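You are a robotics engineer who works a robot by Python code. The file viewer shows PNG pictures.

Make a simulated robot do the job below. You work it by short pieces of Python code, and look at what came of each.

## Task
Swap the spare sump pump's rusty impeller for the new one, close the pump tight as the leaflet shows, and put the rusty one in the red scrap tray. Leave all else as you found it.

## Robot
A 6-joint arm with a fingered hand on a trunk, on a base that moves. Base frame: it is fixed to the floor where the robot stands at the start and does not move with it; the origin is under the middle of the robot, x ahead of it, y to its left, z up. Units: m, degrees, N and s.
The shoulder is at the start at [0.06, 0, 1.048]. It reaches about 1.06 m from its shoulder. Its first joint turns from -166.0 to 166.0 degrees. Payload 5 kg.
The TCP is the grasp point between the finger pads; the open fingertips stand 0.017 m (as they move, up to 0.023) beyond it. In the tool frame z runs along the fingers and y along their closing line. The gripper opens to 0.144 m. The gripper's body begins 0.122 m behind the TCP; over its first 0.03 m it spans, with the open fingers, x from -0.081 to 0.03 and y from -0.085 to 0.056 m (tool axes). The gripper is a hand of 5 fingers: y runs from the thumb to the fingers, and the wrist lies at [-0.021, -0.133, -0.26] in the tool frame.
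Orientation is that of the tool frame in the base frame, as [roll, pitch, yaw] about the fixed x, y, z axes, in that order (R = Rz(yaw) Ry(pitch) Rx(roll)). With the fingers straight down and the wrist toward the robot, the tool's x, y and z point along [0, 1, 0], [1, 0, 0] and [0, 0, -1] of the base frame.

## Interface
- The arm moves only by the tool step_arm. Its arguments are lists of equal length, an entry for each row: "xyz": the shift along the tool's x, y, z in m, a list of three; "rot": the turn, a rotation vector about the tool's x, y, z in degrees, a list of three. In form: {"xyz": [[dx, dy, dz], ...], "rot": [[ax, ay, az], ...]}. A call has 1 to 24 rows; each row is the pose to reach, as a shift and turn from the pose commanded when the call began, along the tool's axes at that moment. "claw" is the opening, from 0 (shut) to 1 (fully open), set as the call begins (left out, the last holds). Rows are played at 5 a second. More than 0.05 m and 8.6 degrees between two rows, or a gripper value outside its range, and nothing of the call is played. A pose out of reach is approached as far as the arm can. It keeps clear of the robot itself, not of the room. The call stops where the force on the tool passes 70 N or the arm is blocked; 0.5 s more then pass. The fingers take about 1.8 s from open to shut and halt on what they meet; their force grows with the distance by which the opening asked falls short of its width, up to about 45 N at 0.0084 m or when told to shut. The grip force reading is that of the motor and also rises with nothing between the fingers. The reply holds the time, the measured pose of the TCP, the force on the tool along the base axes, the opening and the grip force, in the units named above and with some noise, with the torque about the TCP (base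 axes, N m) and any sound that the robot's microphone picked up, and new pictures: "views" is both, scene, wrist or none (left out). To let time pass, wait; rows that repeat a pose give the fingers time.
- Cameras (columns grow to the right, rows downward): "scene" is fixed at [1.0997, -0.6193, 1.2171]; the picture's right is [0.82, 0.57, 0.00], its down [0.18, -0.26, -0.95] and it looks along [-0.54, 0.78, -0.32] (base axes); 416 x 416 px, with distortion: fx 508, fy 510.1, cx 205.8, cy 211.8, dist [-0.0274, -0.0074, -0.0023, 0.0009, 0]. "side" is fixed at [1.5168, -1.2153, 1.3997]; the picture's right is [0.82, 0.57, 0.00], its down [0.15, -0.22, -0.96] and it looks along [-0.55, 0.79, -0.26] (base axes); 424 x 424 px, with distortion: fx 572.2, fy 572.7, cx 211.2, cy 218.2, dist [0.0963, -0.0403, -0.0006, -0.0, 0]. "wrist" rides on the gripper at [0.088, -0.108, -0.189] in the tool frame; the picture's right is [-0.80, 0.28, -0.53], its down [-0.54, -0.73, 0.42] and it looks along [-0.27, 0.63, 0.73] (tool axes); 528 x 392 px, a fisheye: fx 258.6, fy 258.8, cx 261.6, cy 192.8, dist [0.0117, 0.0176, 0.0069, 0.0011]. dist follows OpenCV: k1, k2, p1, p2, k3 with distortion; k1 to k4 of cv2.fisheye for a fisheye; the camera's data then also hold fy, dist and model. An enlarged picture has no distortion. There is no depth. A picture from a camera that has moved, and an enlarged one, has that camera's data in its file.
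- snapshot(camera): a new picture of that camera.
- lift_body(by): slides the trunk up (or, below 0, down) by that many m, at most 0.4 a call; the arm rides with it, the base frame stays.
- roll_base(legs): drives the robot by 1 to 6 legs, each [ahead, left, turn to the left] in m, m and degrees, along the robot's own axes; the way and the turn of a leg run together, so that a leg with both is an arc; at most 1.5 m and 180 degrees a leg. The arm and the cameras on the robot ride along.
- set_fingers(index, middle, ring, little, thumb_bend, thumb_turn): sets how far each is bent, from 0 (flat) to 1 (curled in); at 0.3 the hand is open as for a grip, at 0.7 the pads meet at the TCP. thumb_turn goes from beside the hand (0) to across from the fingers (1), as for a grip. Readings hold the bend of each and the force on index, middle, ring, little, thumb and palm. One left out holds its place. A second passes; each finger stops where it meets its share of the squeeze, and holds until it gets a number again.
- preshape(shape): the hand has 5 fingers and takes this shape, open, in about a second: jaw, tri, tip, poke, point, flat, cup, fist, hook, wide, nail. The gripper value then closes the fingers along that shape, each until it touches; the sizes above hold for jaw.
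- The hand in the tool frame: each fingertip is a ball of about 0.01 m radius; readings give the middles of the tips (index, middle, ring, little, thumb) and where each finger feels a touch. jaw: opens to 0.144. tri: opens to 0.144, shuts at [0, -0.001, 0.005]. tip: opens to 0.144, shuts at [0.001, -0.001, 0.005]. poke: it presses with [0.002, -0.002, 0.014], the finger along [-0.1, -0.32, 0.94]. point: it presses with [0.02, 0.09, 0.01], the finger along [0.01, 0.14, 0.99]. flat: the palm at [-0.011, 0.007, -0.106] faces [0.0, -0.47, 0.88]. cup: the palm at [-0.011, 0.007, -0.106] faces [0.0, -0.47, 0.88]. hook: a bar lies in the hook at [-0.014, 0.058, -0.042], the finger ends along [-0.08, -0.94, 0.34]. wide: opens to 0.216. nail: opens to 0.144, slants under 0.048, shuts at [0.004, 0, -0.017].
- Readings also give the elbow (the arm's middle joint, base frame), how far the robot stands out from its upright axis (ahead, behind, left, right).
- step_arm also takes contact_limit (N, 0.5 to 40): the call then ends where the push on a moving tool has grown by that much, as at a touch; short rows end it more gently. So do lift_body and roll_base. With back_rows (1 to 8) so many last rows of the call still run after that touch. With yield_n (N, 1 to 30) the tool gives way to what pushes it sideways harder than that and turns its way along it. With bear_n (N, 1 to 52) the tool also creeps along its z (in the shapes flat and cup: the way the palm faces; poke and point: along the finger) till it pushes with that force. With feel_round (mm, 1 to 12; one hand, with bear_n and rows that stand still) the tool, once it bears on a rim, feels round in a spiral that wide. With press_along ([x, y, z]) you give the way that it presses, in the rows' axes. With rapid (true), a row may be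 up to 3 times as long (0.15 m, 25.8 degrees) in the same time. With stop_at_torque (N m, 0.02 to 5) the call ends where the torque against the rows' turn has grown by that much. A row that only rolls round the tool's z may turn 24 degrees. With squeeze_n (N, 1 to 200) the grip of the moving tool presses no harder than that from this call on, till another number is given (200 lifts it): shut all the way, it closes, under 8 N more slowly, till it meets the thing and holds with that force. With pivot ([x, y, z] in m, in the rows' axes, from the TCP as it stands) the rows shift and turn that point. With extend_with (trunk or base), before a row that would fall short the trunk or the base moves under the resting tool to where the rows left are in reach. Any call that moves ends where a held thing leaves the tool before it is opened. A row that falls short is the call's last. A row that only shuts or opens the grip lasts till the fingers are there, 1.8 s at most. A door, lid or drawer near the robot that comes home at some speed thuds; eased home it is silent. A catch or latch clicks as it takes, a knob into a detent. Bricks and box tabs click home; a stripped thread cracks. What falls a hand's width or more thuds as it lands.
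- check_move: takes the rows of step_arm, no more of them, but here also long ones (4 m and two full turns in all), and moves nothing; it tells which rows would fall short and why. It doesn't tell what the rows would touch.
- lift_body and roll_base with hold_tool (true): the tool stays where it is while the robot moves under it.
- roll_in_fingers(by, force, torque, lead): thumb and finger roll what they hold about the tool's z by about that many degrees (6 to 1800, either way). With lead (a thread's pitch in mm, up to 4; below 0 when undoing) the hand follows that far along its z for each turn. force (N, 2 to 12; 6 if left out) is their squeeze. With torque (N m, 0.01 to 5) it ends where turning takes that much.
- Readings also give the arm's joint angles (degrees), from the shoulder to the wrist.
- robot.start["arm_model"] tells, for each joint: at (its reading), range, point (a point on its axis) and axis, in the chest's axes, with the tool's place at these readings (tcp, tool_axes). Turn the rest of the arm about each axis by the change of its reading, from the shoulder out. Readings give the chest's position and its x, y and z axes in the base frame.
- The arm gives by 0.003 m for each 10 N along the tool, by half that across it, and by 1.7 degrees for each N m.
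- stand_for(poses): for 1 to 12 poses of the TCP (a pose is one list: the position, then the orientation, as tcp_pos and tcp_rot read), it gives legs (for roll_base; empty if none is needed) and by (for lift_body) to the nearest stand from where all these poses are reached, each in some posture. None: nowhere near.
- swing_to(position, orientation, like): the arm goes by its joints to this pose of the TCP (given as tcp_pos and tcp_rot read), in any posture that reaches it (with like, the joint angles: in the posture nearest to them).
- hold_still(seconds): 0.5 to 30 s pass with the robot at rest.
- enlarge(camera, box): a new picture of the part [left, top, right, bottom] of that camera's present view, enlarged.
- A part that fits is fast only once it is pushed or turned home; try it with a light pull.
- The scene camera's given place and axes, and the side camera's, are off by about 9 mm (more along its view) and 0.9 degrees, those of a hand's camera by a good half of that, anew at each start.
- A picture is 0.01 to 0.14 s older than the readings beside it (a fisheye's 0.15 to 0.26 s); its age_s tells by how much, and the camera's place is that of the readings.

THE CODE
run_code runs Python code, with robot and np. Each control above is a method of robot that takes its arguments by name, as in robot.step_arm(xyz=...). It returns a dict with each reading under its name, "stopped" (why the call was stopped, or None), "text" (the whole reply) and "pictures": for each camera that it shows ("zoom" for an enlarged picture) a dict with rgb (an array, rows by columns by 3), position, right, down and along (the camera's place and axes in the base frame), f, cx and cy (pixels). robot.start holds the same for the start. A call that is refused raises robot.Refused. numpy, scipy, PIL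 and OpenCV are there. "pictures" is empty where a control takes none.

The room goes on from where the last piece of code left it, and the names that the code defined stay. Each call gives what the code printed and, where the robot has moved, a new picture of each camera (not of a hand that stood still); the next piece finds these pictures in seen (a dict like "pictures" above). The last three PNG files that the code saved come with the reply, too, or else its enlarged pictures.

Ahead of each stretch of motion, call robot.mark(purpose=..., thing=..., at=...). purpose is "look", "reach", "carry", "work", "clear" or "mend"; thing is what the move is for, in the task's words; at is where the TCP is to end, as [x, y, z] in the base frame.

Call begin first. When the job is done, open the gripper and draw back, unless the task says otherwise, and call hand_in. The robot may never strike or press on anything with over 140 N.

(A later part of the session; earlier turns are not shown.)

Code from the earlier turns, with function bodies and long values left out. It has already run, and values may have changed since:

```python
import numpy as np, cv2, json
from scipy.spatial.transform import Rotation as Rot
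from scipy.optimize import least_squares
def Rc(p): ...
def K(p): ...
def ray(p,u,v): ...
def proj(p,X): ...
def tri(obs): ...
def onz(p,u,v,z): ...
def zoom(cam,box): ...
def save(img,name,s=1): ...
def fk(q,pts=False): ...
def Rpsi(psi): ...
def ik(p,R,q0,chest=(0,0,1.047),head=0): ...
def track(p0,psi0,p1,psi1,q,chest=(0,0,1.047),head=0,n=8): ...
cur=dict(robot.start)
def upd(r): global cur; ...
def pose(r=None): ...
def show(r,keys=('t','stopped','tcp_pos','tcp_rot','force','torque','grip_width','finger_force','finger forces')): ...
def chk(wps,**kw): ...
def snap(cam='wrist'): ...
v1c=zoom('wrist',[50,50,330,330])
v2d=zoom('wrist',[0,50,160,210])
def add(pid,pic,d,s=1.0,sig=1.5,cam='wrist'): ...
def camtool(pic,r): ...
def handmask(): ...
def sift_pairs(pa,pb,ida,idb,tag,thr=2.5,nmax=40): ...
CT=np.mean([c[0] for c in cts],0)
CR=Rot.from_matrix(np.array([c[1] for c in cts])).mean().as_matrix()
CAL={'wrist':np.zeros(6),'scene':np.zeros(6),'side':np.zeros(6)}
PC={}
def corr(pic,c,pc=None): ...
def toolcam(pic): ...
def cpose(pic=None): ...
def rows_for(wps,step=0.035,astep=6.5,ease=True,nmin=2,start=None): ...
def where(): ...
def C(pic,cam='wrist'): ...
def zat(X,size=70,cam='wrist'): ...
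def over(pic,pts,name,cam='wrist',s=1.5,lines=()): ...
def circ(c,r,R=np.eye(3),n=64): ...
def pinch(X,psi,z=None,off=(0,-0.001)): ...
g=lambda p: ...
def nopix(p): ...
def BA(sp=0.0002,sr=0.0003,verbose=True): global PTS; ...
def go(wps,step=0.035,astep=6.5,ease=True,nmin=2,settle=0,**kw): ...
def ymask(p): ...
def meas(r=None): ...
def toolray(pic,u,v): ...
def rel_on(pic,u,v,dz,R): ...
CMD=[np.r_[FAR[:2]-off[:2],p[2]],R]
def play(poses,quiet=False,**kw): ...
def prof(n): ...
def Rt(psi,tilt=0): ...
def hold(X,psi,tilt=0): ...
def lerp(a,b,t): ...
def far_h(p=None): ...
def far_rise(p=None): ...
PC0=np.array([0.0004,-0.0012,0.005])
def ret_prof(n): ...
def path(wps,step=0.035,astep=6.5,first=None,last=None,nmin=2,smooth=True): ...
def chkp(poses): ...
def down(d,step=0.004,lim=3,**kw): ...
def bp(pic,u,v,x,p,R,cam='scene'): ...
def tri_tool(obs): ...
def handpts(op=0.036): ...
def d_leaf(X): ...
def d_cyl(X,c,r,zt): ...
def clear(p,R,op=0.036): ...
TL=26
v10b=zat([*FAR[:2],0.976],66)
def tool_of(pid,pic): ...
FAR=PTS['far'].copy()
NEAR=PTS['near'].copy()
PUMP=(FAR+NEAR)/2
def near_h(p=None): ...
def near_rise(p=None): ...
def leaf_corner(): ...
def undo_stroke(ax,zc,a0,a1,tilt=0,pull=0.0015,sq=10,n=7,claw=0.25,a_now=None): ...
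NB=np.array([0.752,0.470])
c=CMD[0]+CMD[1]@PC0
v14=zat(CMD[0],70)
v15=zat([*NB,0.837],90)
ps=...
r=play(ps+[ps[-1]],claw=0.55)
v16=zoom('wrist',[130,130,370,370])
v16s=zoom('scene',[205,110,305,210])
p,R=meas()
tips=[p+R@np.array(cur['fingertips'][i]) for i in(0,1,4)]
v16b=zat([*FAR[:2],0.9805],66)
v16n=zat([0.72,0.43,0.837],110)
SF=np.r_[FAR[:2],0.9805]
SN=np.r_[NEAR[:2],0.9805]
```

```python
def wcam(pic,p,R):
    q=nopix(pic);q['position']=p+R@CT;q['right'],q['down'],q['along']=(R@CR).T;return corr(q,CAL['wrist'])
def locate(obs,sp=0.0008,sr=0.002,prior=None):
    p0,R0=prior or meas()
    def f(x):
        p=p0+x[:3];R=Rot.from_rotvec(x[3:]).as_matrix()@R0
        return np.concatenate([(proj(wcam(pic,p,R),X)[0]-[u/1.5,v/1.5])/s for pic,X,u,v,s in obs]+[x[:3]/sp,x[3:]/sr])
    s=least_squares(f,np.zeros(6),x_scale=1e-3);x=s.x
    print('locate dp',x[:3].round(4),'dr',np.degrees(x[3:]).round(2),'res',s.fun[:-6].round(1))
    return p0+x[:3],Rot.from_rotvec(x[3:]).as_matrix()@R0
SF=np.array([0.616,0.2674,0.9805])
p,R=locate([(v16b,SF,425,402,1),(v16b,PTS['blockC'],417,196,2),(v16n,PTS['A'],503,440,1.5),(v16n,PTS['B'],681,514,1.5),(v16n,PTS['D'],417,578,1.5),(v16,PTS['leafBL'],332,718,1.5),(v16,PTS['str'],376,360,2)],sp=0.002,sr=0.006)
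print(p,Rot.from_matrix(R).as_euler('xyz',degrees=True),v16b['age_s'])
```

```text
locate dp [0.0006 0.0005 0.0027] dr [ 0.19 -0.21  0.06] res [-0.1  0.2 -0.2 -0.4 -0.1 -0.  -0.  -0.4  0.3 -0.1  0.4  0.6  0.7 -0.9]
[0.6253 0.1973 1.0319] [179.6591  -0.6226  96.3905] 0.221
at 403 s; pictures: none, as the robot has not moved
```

```python
CMD[0]=np.array([0.625,0.197,1.0293]);CMD[1]=meas()[1]
robot.mark(purpose='reach',thing='strainer',at=[0.623,0.2,0.996])
a=tuple(CMD);m=(np.r_[PUMP[:2],1.018],Rt(6));b=(np.r_[PUMP[:2],0.996],Rt(6))
r=play([lerp(a,m,.45),m,lerp(m,b,.45),lerp(m,b,.82),b])
r=play([tuple(CMD)],claw=0,squeeze_n=12);print(r['fingertips']);where()
r17=cur
v17=zoom('wrist',[130,130,370,370]);v17s=zoom('scene',[215,130,305,220]);v17b=zat(SF,66)
p,R=meas();tips=[p+R@np.array(cur['fingertips'][i]) for i in(0,1,4)]
over(v17,[PTS['str']]+tips,'a.png');over(v17s,tips,'c.png','scene',2);over(v17b,[SF],'b.png');print(CMD[0],p)
```

```text
t: 404.8 | stopped: None | tcp_pos: [0.6231, 0.2009, 0.9954] | tcp_rot: [-179.8, 0.4, 95.8] | force: [-0.3, -0.6, 0.1] | mean force: None | torque: [0.01, 0.02, -0.01] | grip_width: 0.0787 | finger_force: 0.1 | finger forces: [0.1, 0.0, 0.0, 0.0, 0.0, 0.0]
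t: 406.9 | stopped: None | tcp_pos: [0.6234, 0.2008, 0.9954] | tcp_rot: [-179.8, 0.4, 95.8] | force: [0.3, 0.1, 0.0] | mean force: [0.3, -0.09, 0.04] | torque: [0.0, -0.04, -0.02] | grip_width: 0.0496 | finger_force: 11.7 | finger forces: [5.2, 5.8, 0.0, 0.0, 10.2, 0.0]
[[0.0122, 0.0331, 0.0059], [-0.0126, 0.0332, 0.005], [-0.0349, -0.0095, -0.0858], [-0.0507, -0.0107, -0.0957], [-0.0002, -0.0377, 0.0043]]
cam-pose [0.6232 0.2008 0.9948] [-179.85    0.29   95.85] psi 5.85
[0.623 0.2   0.996] [0.6233 0.2008 0.9951]
at 407 s; pictures: scene, wrist, side, a.png, c.png, b.png
```

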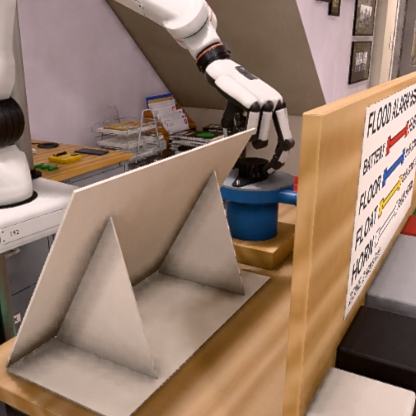

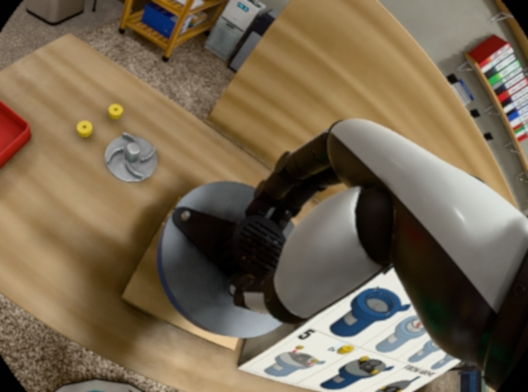

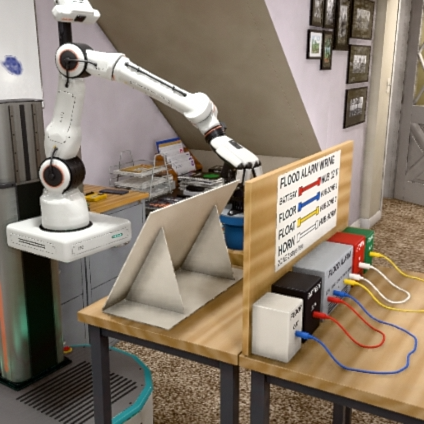

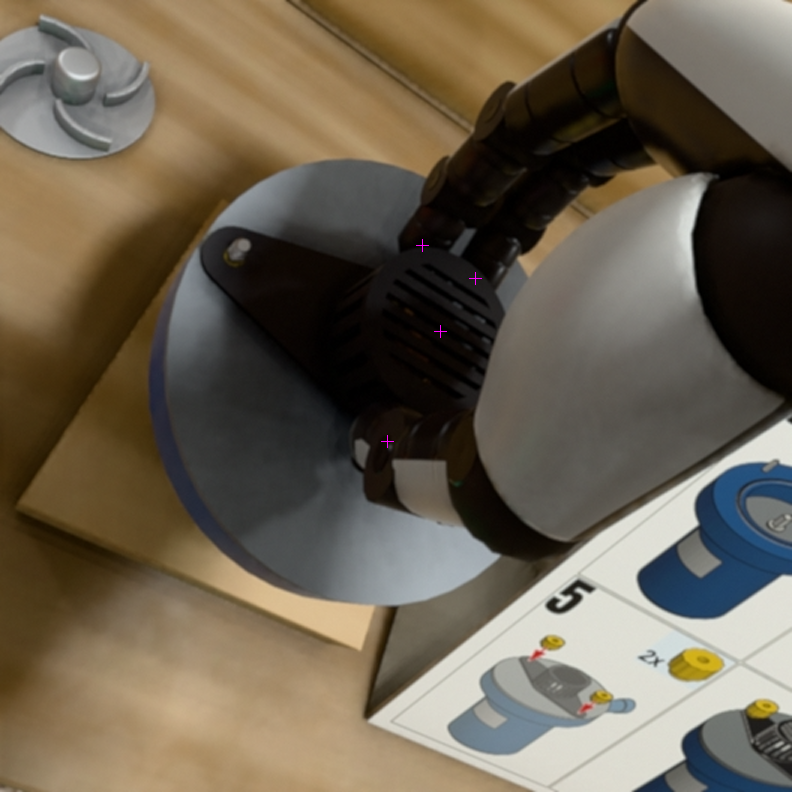

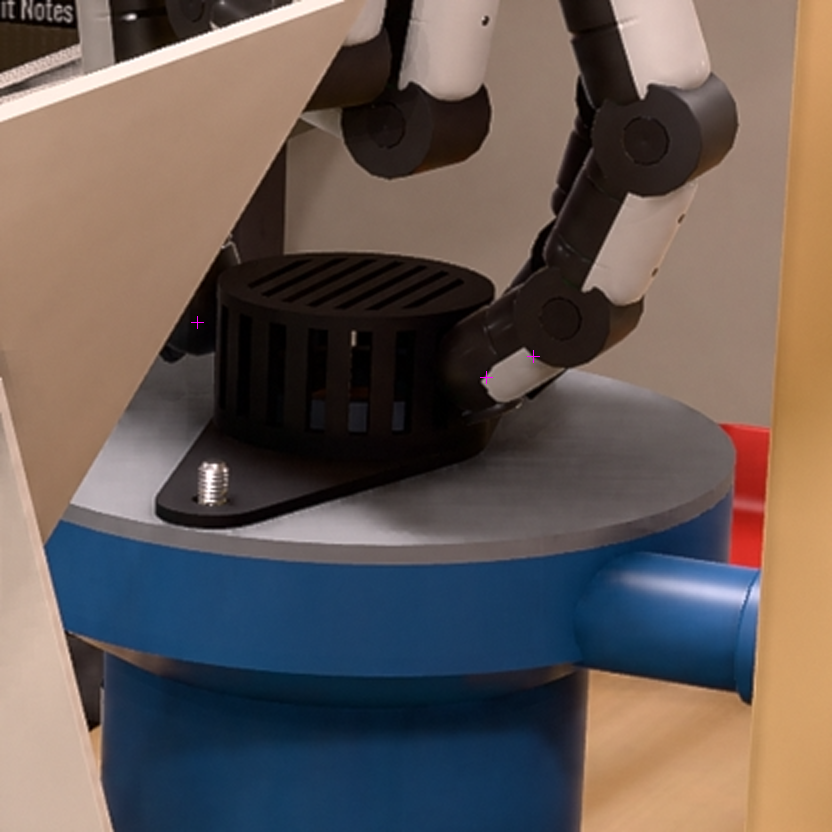

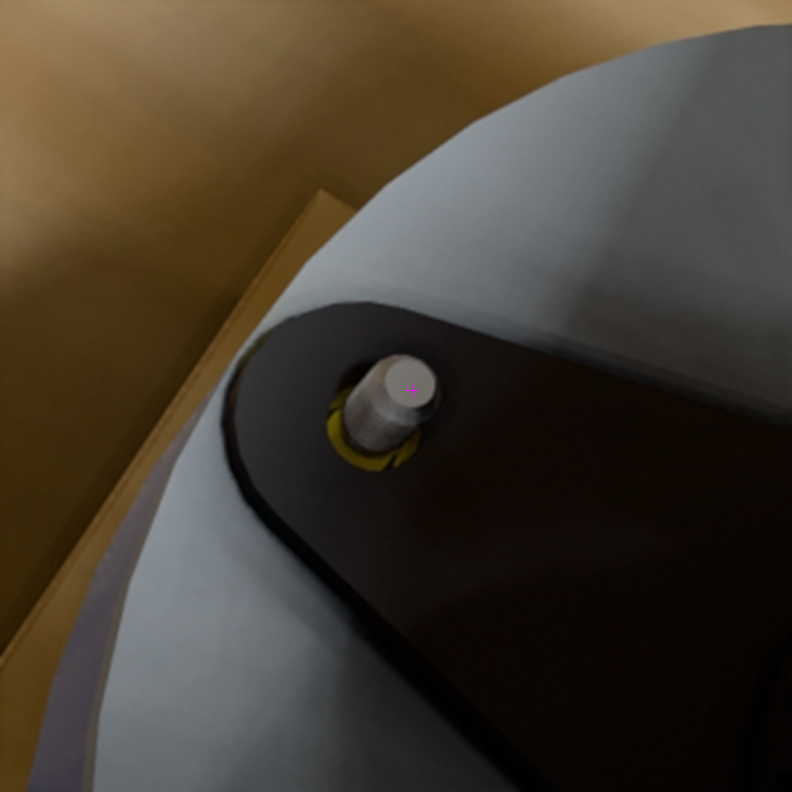

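```python
q=corr(v2d,CAL['wrist'],PC[2]);q1=corr(v1c,CAL['wrist'],PC[1])
for a,b in(((98,455),(127,82)),((405,376),(213,81)),((593,545),(253,147)),((362,666),(176,160))): print(tri([(q,a[0]/1.5,a[1]/1.5),(q1,*b)]))
STR_pick=(meas()[0],meas()[1],CMD[0].copy())
robot.mark(purpose='carry',thing='strainer',at=[0.72,0.6,0.847])
p,R=CMD[0].copy(),CMD[1]
r=play([(p+[0,0,z],R) for z in(0.004,0.009,0.014)],contact_limit=8)
v18s=zoom('scene',[215,130,305,220]);v18b=zat(SF+[0,0,0.003],66)
over(v18s,[],'c.png','scene',2);over(v18b,[SF],'b.png')
```

```text
(array([0.4844, 0.6522, 0.8555]), [0.0001, 0.0001])
(array([0.6027, 0.6575, 0.866 ]), [0.001, 0.001])
(array([0.6259, 0.5367, 0.8426]), [0.0003, 0.0003])
(array([0.5037, 0.5189, 0.8424]), [0.0003, 0.0003])
t: 408.0 | stopped: None | tcp_pos: [0.621, 0.2016, 1.0096] | tcp_rot: [-179.8, 0.4, 95.8] | force: [0.0, -0.3, 1.0] | mean force: None | torque: [-0.01, -0.05, 0.02] | grip_width: 0.0496 | finger_force: 11.9 | finger forces: [5.1, 5.8, 0.0, 0.0, 10.4, 0.1]
at 408 s; pictures: scene, wrist, side, c.png, b.png
```

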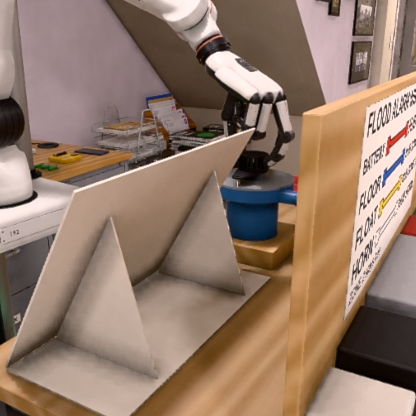

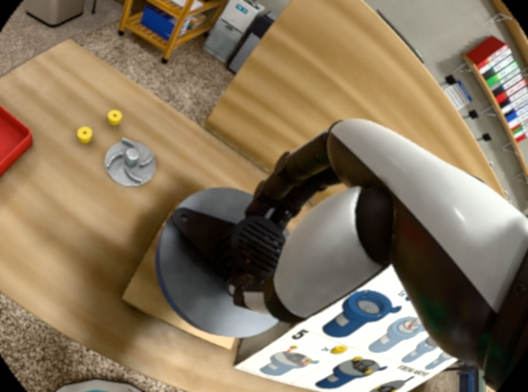

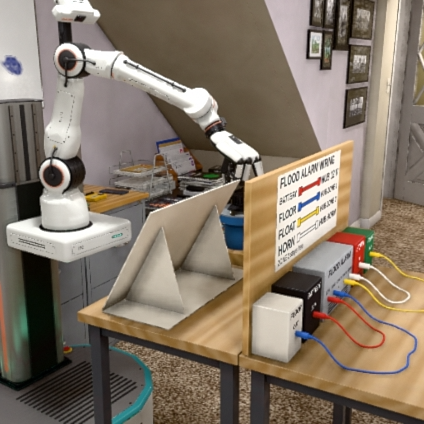

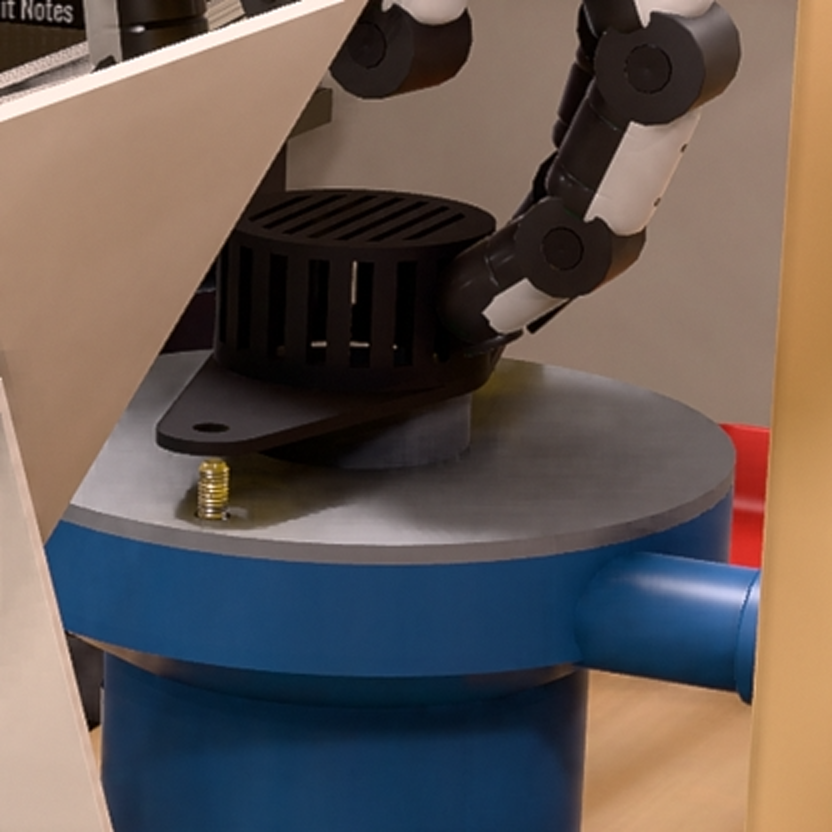

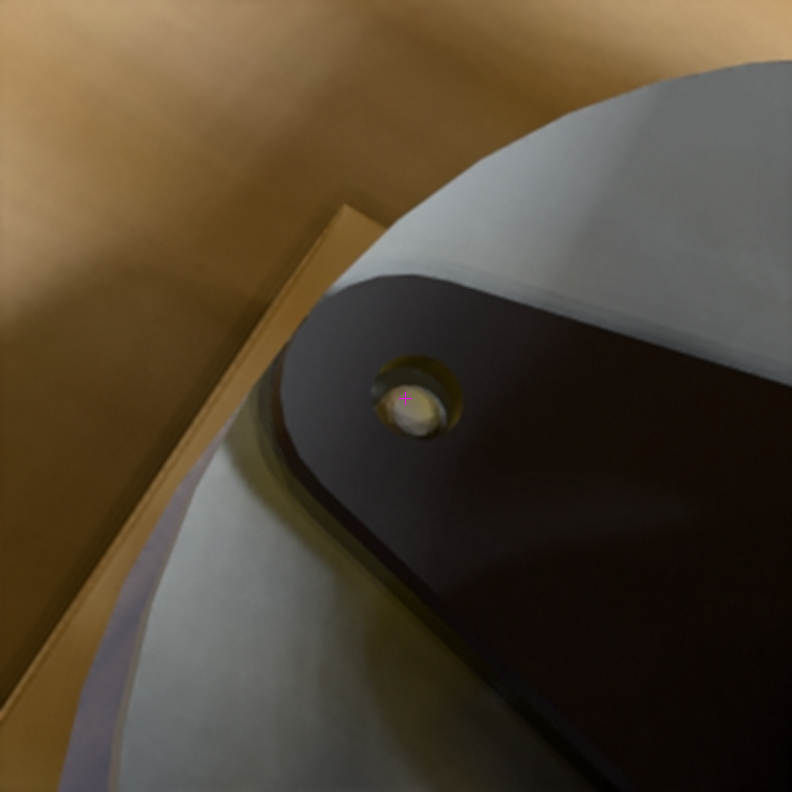

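```python
SP=np.array([0.722,0.598])
p,R=CMD[0].copy(),CMD[1]
ps=path([(p+[0,0,0.03],R,0.018),(np.array([0.655,0.34,1.04]),Rt(20)),(np.array([0.71,0.55,0.95]),Rt(42)),(np.r_[SP,0.90],Rt(46)),(np.r_[SP,0.86],Rt(46),0.025)])
chkp(ps)
r=play(ps);print(meas()[0]-CMD[0])
r=down(0.021,step=0.0035,lim=3);where();print(r['fingertips'],CMD[0])
v19=zoom('wrist',[110,110,390,390]);over(v19,[],'a.png')
```

```text
every row is in reach
t: 412.1 | stopped: None | tcp_pos: [0.72, 0.598, 0.8571] | tcp_rot: [-179.7, 0.2, 135.9] | force: [-0.5, 0.3, 0.2] | mean force: None | torque: [0.03, -0.05, 0.0] | grip_width: 0.0495 | finger_force: 11.7 | finger forces: [5.0, 5.4, 0.0, 0.0, 10.0, 0.0]
[-0.0016  0.0007 -0.0026]
t: 413.6 | stopped: stopped in row 5: the force on the tool changed by as much as was asked; the commanded pose now lies on the row's line, as far along as the tool got | tcp_pos: [0.7227, 0.5983, 0.8475] | tcp_rot: [-179.8, 0.2, 135.9] | force: [-0.4, 0.4, 0.2] | mean force: None | torque: [0.0, 0.0, -0.02] | grip_width: 0.0496 | finger_force: 11.5 | finger forces: [5.3, 5.9, 0.0, 0.1, 10.6, 0.0]
cam-pose [0.7221 0.5991 0.8468] [-179.83    0.05  135.92] psi 45.92
[[0.0122, 0.0331, 0.0059], [-0.0126, 0.0332, 0.005], [-0.036, -0.0062, -0.0919], [-0.0511, -0.0082, -0.0996], [0.0012, -0.0381, 0.0038]] [0.7224 0.5987 0.8471]
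at 414 s; pictures: scene, wrist, side, a.png
```

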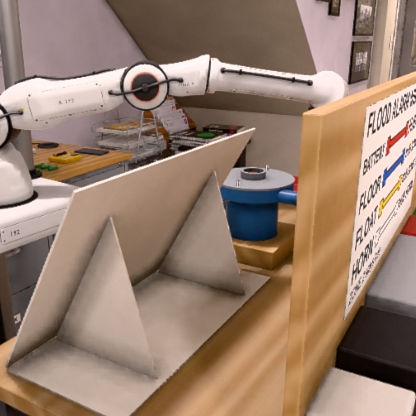

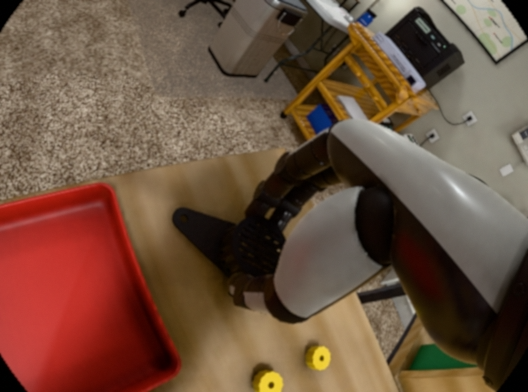

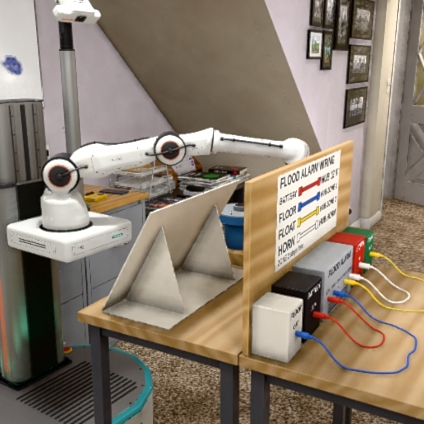

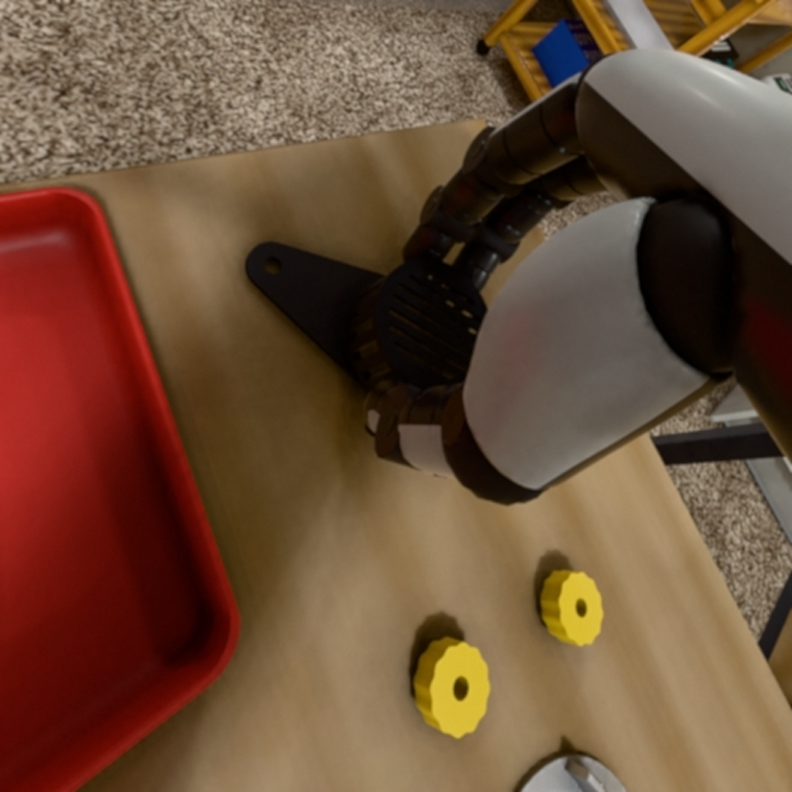

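```python
STR_pose=(CMD[0].copy(),CMD[1].copy())
hp=CMD[0]+CMD[1]@np.array([0.068,-0.002,0.0225])
v19b=zat(hp,66)
v20s=zoom('scene',[220,140,296,216])
over(v20s,[SF,SN],'c.png','scene',2,lines=[circ([*PUMP[:2],0.9706],0.08),circ([*PUMP[:2],0.9706],0.022),circ([*PUMP[:2],0.984],0.022)])
over(v19b,[hp],'a.png')
```

```text
at 414 s; pictures: c.png, a.png
```

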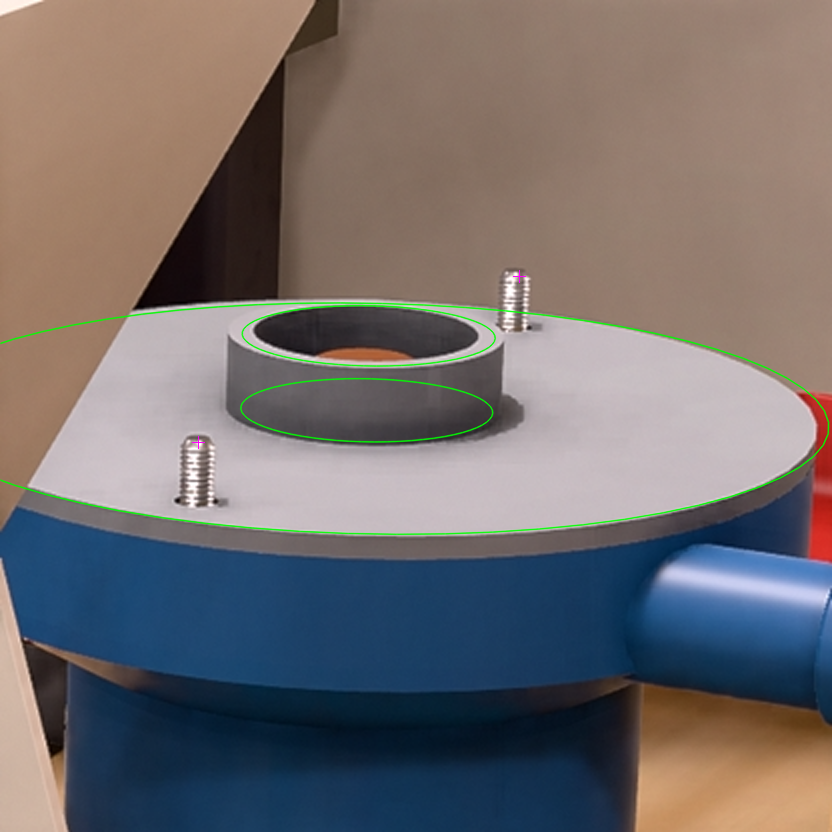

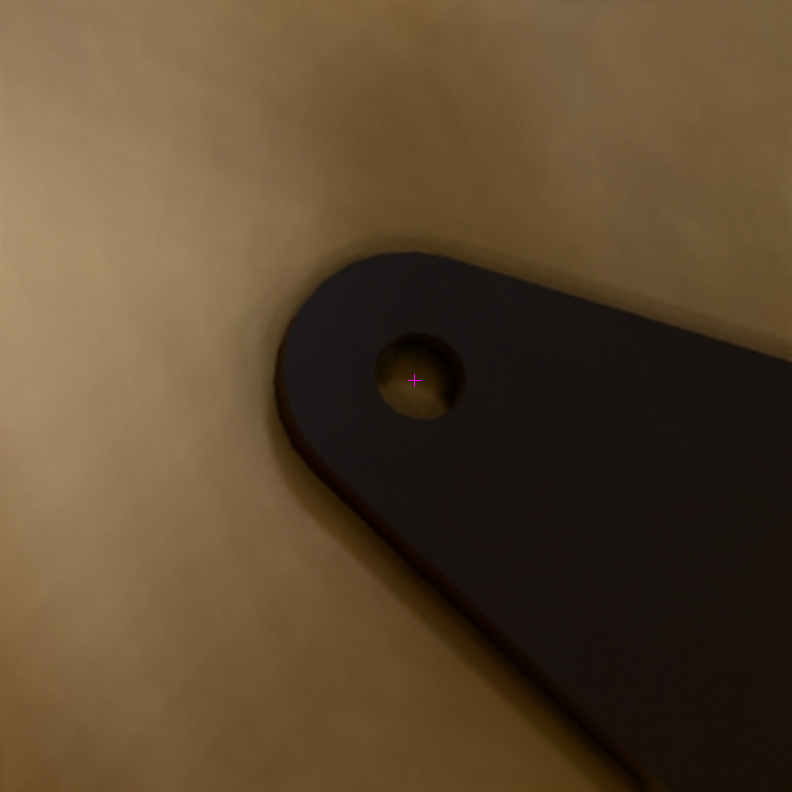

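```python
robot.mark(purpose='clear',thing='strainer',at=[0.72,0.595,0.89])
p,R=CMD[0].copy(),CMD[1]
r=play([(p,R),(p+[0,0,0.004],R),(p+[0,0,0.02],R),(p+[0,0,0.04],R)],claw=0.48)
v21=zoom('wrist',[110,110,390,390])
robot.mark(purpose='reach',thing='pump cover',at=[0.623,0.2,0.988])
ps=path([(np.array([0.705,0.54,0.97]),Rt(40)),(np.array([0.65,0.32,1.045]),Rt(16)),(np.r_[PUMP[:2],1.03],Rt(6)),(np.r_[PUMP[:2],1.008],Rt(6),0.015)])
chkp(ps)
r=play(ps+[ps[-1]]*2);print(r['fingertips']);where()
v22=zoom('wrist',[130,130,370,370]);v22b=zat(SF,66);v22c=zat([*PUMP[:2],0.984],90)
over(v21,[],'b.png');over(v22b,[SF],'c.png');over(v22c,[],'a.png',lines=[circ([*PUMP[:2],0.984],0.024),circ([*PUMP[:2],0.984],0.0195)]);print(CMD[0],meas()[0])
```

```text
t: 416.1 | stopped: None | tcp_pos: [0.7197, 0.5972, 0.8865] | tcp_rot: [-179.8, 0.2, 135.9] | force: [-0.7, -0.4, 0.1] | mean force: None | torque: [-0.02, 0.04, 0.01] | grip_width: 0.0687 | finger_force: 0.0 | finger forces: [0.0, 0.0, 0.0, 0.0, 0.0, 0.1]
every row is in reach
t: 420.1 | stopped: None | tcp_pos: [0.6209, 0.198, 1.0091] | tcp_rot: [179.9, 0.3, 95.9] | force: [-0.2, 0.2, -0.3] | mean force: [-0.12, 0.08, -0.46] | torque: [0.01, 0.01, 0.01] | grip_width: 0.0689 | finger_force: 0.1 | finger forces: [0.0, 0.0, 0.0, 0.0, 0.0, 0.0]
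[[0.0121, 0.0437, 0.0057], [-0.0111, 0.0453, 0.0053], [-0.0363, -0.0099, -0.0784], [-0.0511, -0.0123, -0.0881], [0.0008, -0.0465, 0.0041]]
cam-pose [0.6229 0.1989 1.0095] [179.76   0.31  96.07] psi 6.07
[0.623 0.2   1.008] [0.6219 0.1985 1.0093]
at 420 s; pictures: scene, wrist, side, b.png, c.png, a.png
```

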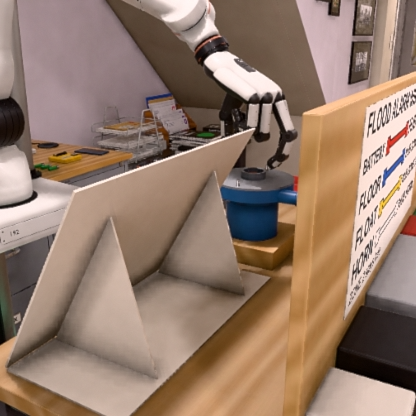

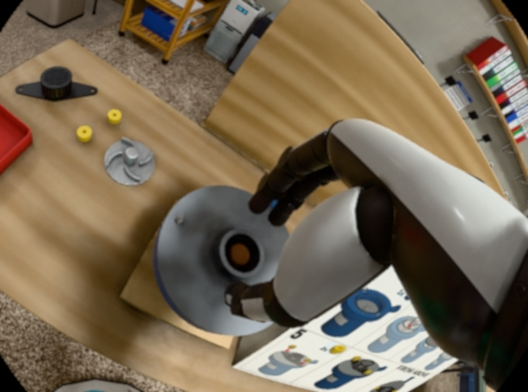

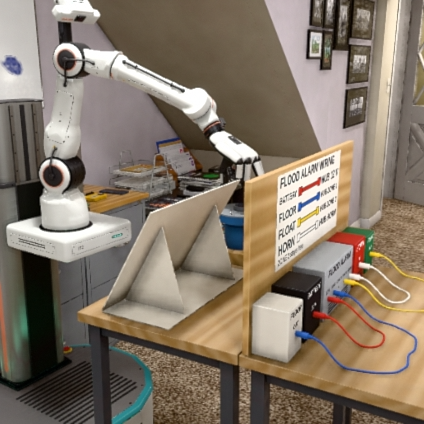

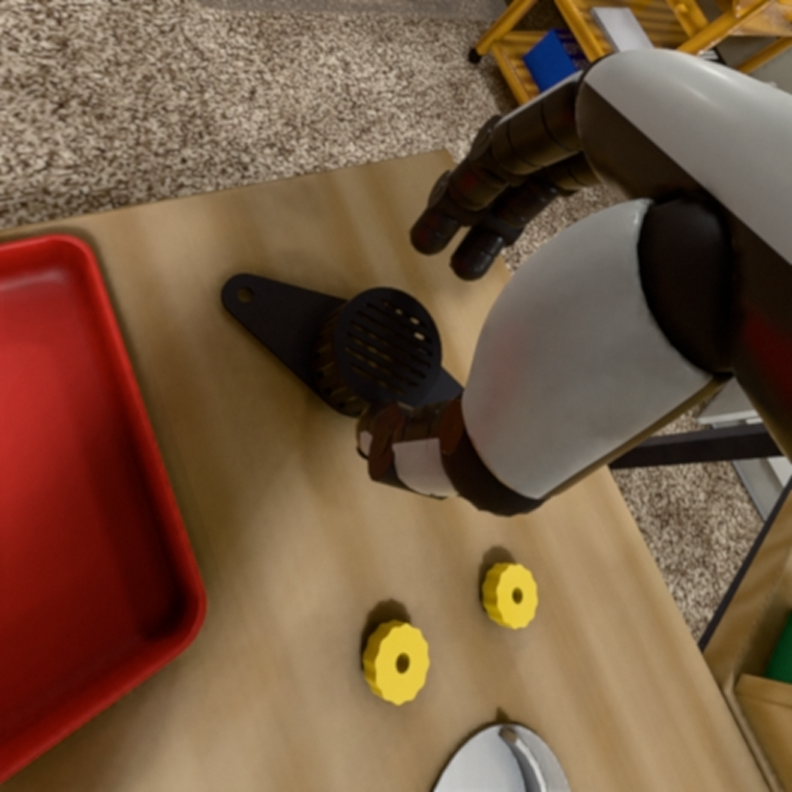

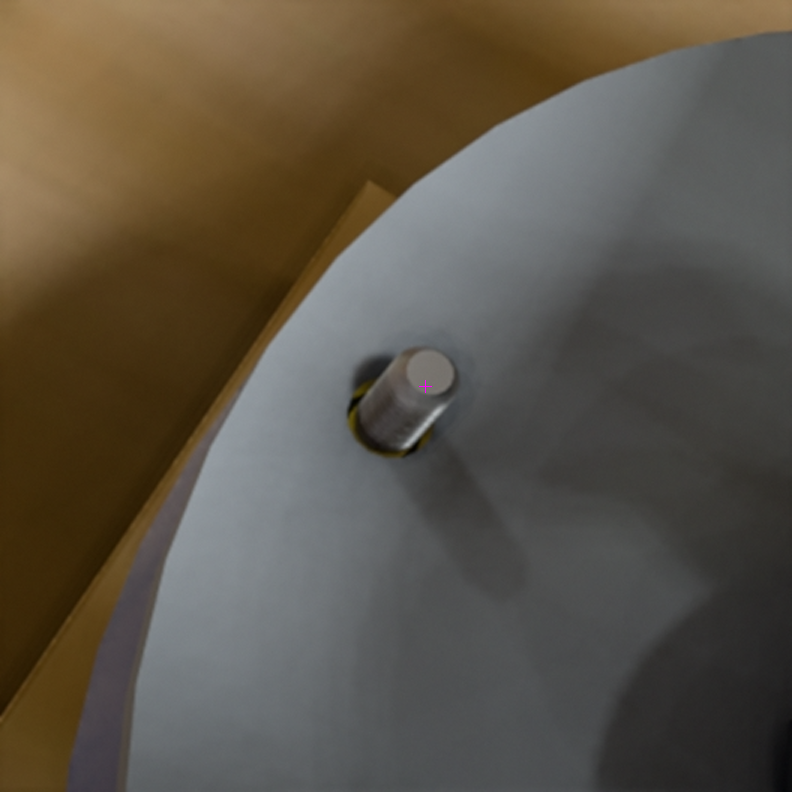

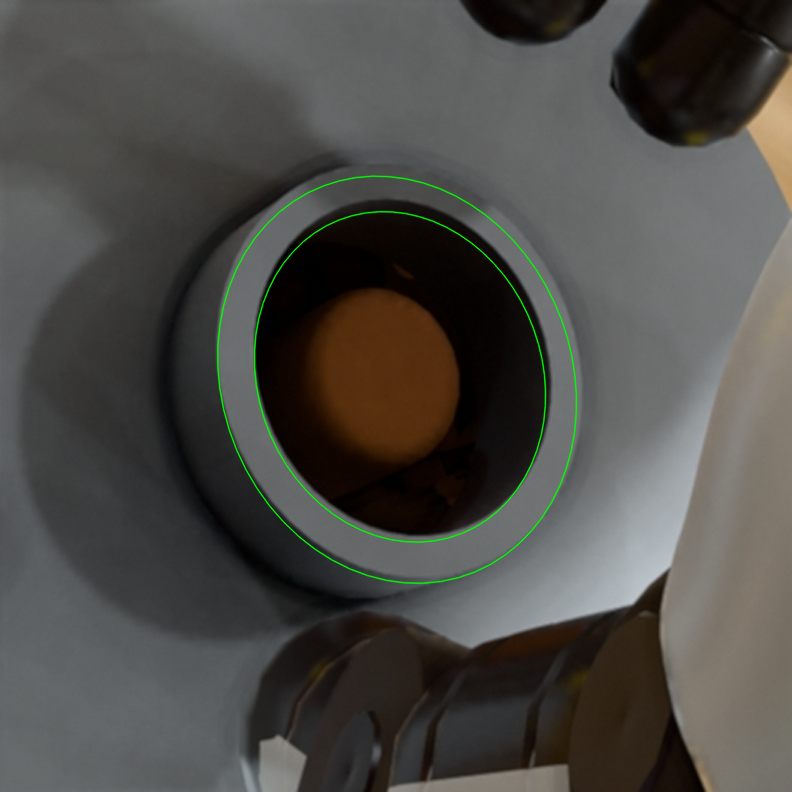

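```python
SF=np.array([0.616,0.2674,0.9812]);SN=np.r_[NEAR[:2],0.9812]
p,R=locate([(v22b,SF,430,371,1),(v22b,PTS['blockC'],368,181,3),(v22c,[*PUMP[:2],0.984],400,371,2)])
print(p);CMD[0],CMD[1]=p,R
a=tuple(CMD);m=(np.r_[PUMP[:2],0.996],Rt(6));b=(np.r_[PUMP[:2],0.981],Rt(6))
r=play([lerp(a,m,.33),lerp(a,m,.66),m]+[lerp(m,b,t) for t in np.linspace(0,1,7)[1:]],contact_limit=2.5,claw=0.42);where()
r=play([tuple(CMD)],claw=0,squeeze_n=20);print(r['fingertips']);where()
r23=cur
v23=zoom('wrist',[130,130,370,370]);v23s=zoom('scene',[220,140,296,216]);v23b=zat(SF,66)
p,R=meas();tips=[p+R@np.array(cur['fingertips'][i]) for i in(0,1,4)]
over(v23,tips,'a.png');over(v23s,tips,'c.png','scene',2);over(v23b,[SF],'b.png');print(CMD[0],p)
```

```text
locate dp [0.0002 0.0001 0.0002] dr [-0.04  0.01  0.13] res [-0.5  0.9 -0.4  0.   1.6 -2.6]
[0.6222 0.1986 1.0095]
t: 422.3 | stopped: stopped in row 9: the force on the tool changed by as much as was asked; the commanded pose now lies on the row's line, as far along as the tool got | tcp_pos: [0.6224, 0.2011, 0.9843] | tcp_rot: [-179.8, 0.0, 96.0] | force: [0.3, 0.3, -0.3] | mean force: None | torque: [0.03, -0.01, 0.02] | grip_width: 0.0603 | finger_force: 0.0 | finger forces: [0.3, 0.1, 0.0, 0.1, 0.1, 0.1]
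cam-pose [0.623  0.2015 0.9868] [-179.94   -0.22   96.02] psi 6.02
t: 423.0 | stopped: None | tcp_pos: [0.6229, 0.2006, 0.9845] | tcp_rot: [-179.7, 0.0, 96.0] | force: [-0.2, -0.1, 1.3] | mean force: [-0.23, 0.11, 0.47] | torque: [0.01, 0.03, 0.0] | grip_width: 0.0464 | finger_force: 0.0 | finger forces: [0.0, 0.0, 0.0, 0.0, 1.0, 0.0]
[[0.0124, 0.0308, 0.0058], [-0.0123, 0.0322, 0.0048], [-0.0361, -0.0099, -0.0792], [-0.0523, -0.0111, -0.0878], [-0.0003, -0.0354, 0.0046]]
cam-pose [0.6233 0.2019 0.9844] [-179.87   -0.22   95.98] psi 5.98
[0.6227 0.2013 0.9855] [0.6231 0.2012 0.9845]
at 423 s; pictures: scene, wrist, side, a.png, c.png, b.png
```

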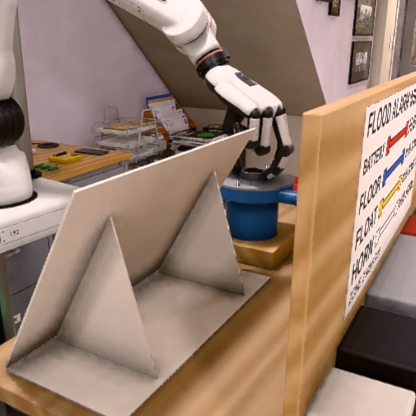

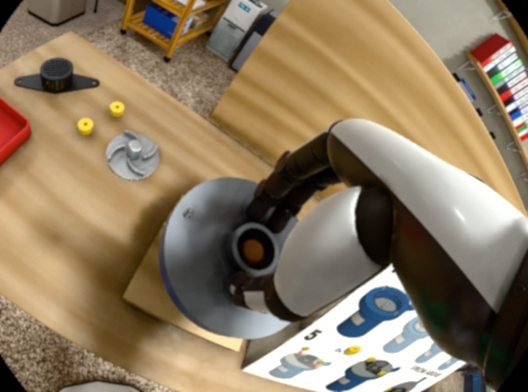

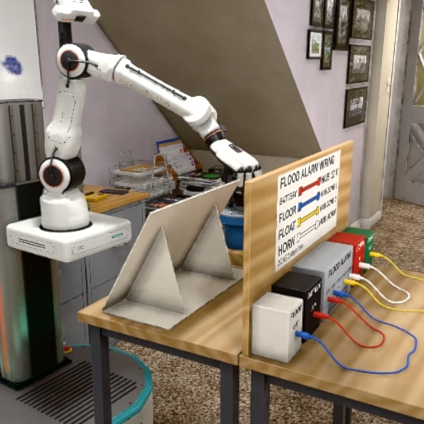

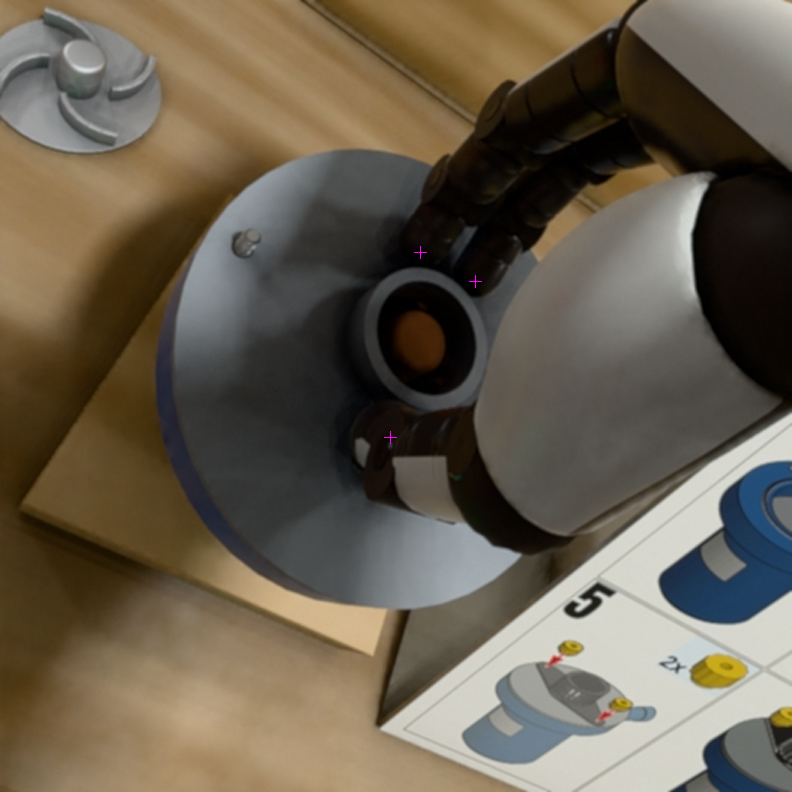

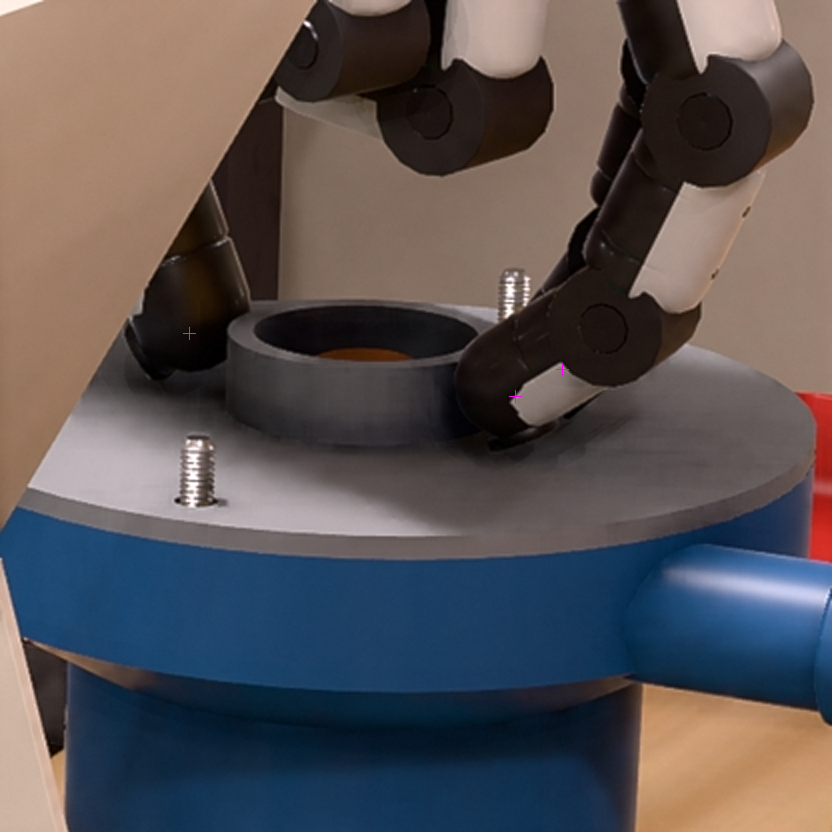

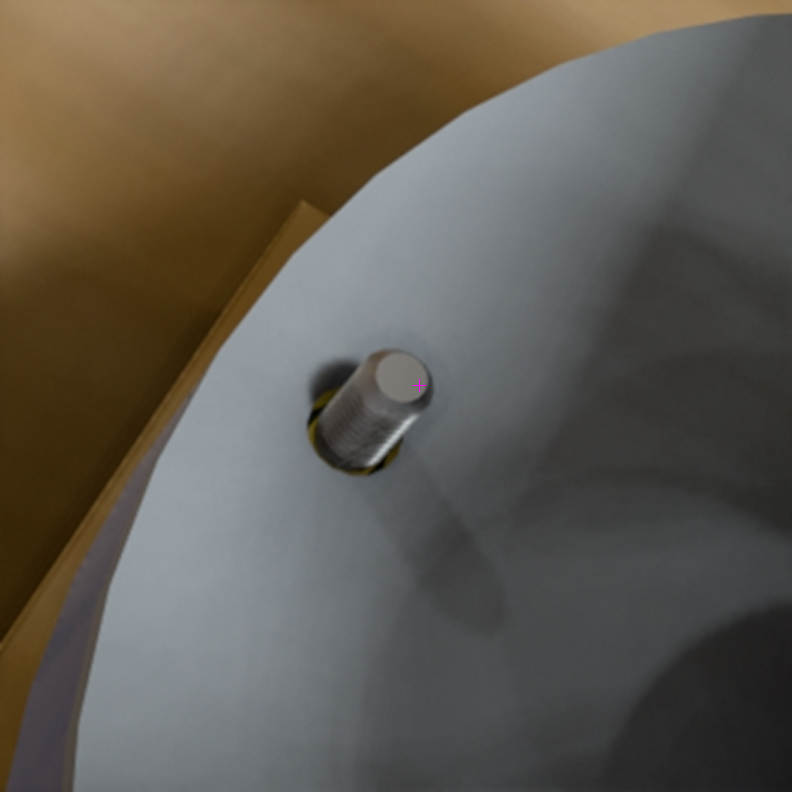

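```python
r=play([tuple(CMD)]*3,claw=0,squeeze_n=20);print(r['fingertips']);where()
r23=cur
v23=zoom('wrist',[130,130,370,370]);v23s=zoom('scene',[220,140,296,216]);v23b=zat(SF,66);v23c=zat([*PUMP[:2],0.984],90)
over(v23c,[],'a.png');over(v23s,[],'c.png','scene',2);over(v23b,[SF],'b.png')
```

```text
t: 424.2 | stopped: None | tcp_pos: [0.6229, 0.2007, 0.9842] | tcp_rot: [-179.7, 0.0, 95.9] | force: [-1.0, -0.3, -0.3] | mean force: [-0.65, 0.34, 0.33] | torque: [0.07, 0.03, -0.07] | grip_width: 0.0391 | finger_force: 20.2 | finger forces: [9.2, 8.4, 0.0, 0.0, 19.0, 0.0]
[[0.0131, 0.0292, 0.0059], [-0.0127, 0.0301, 0.0052], [-0.0355, -0.0093, -0.0898], [-0.0514, -0.0094, -0.0966], [0.0007, -0.0324, 0.0037]]
cam-pose [0.6233 0.202  0.9841] [-179.89   -0.26   95.9 ] psi 5.9
at 424 s; pictures: scene, wrist, side, a.png, c.png, b.png
```

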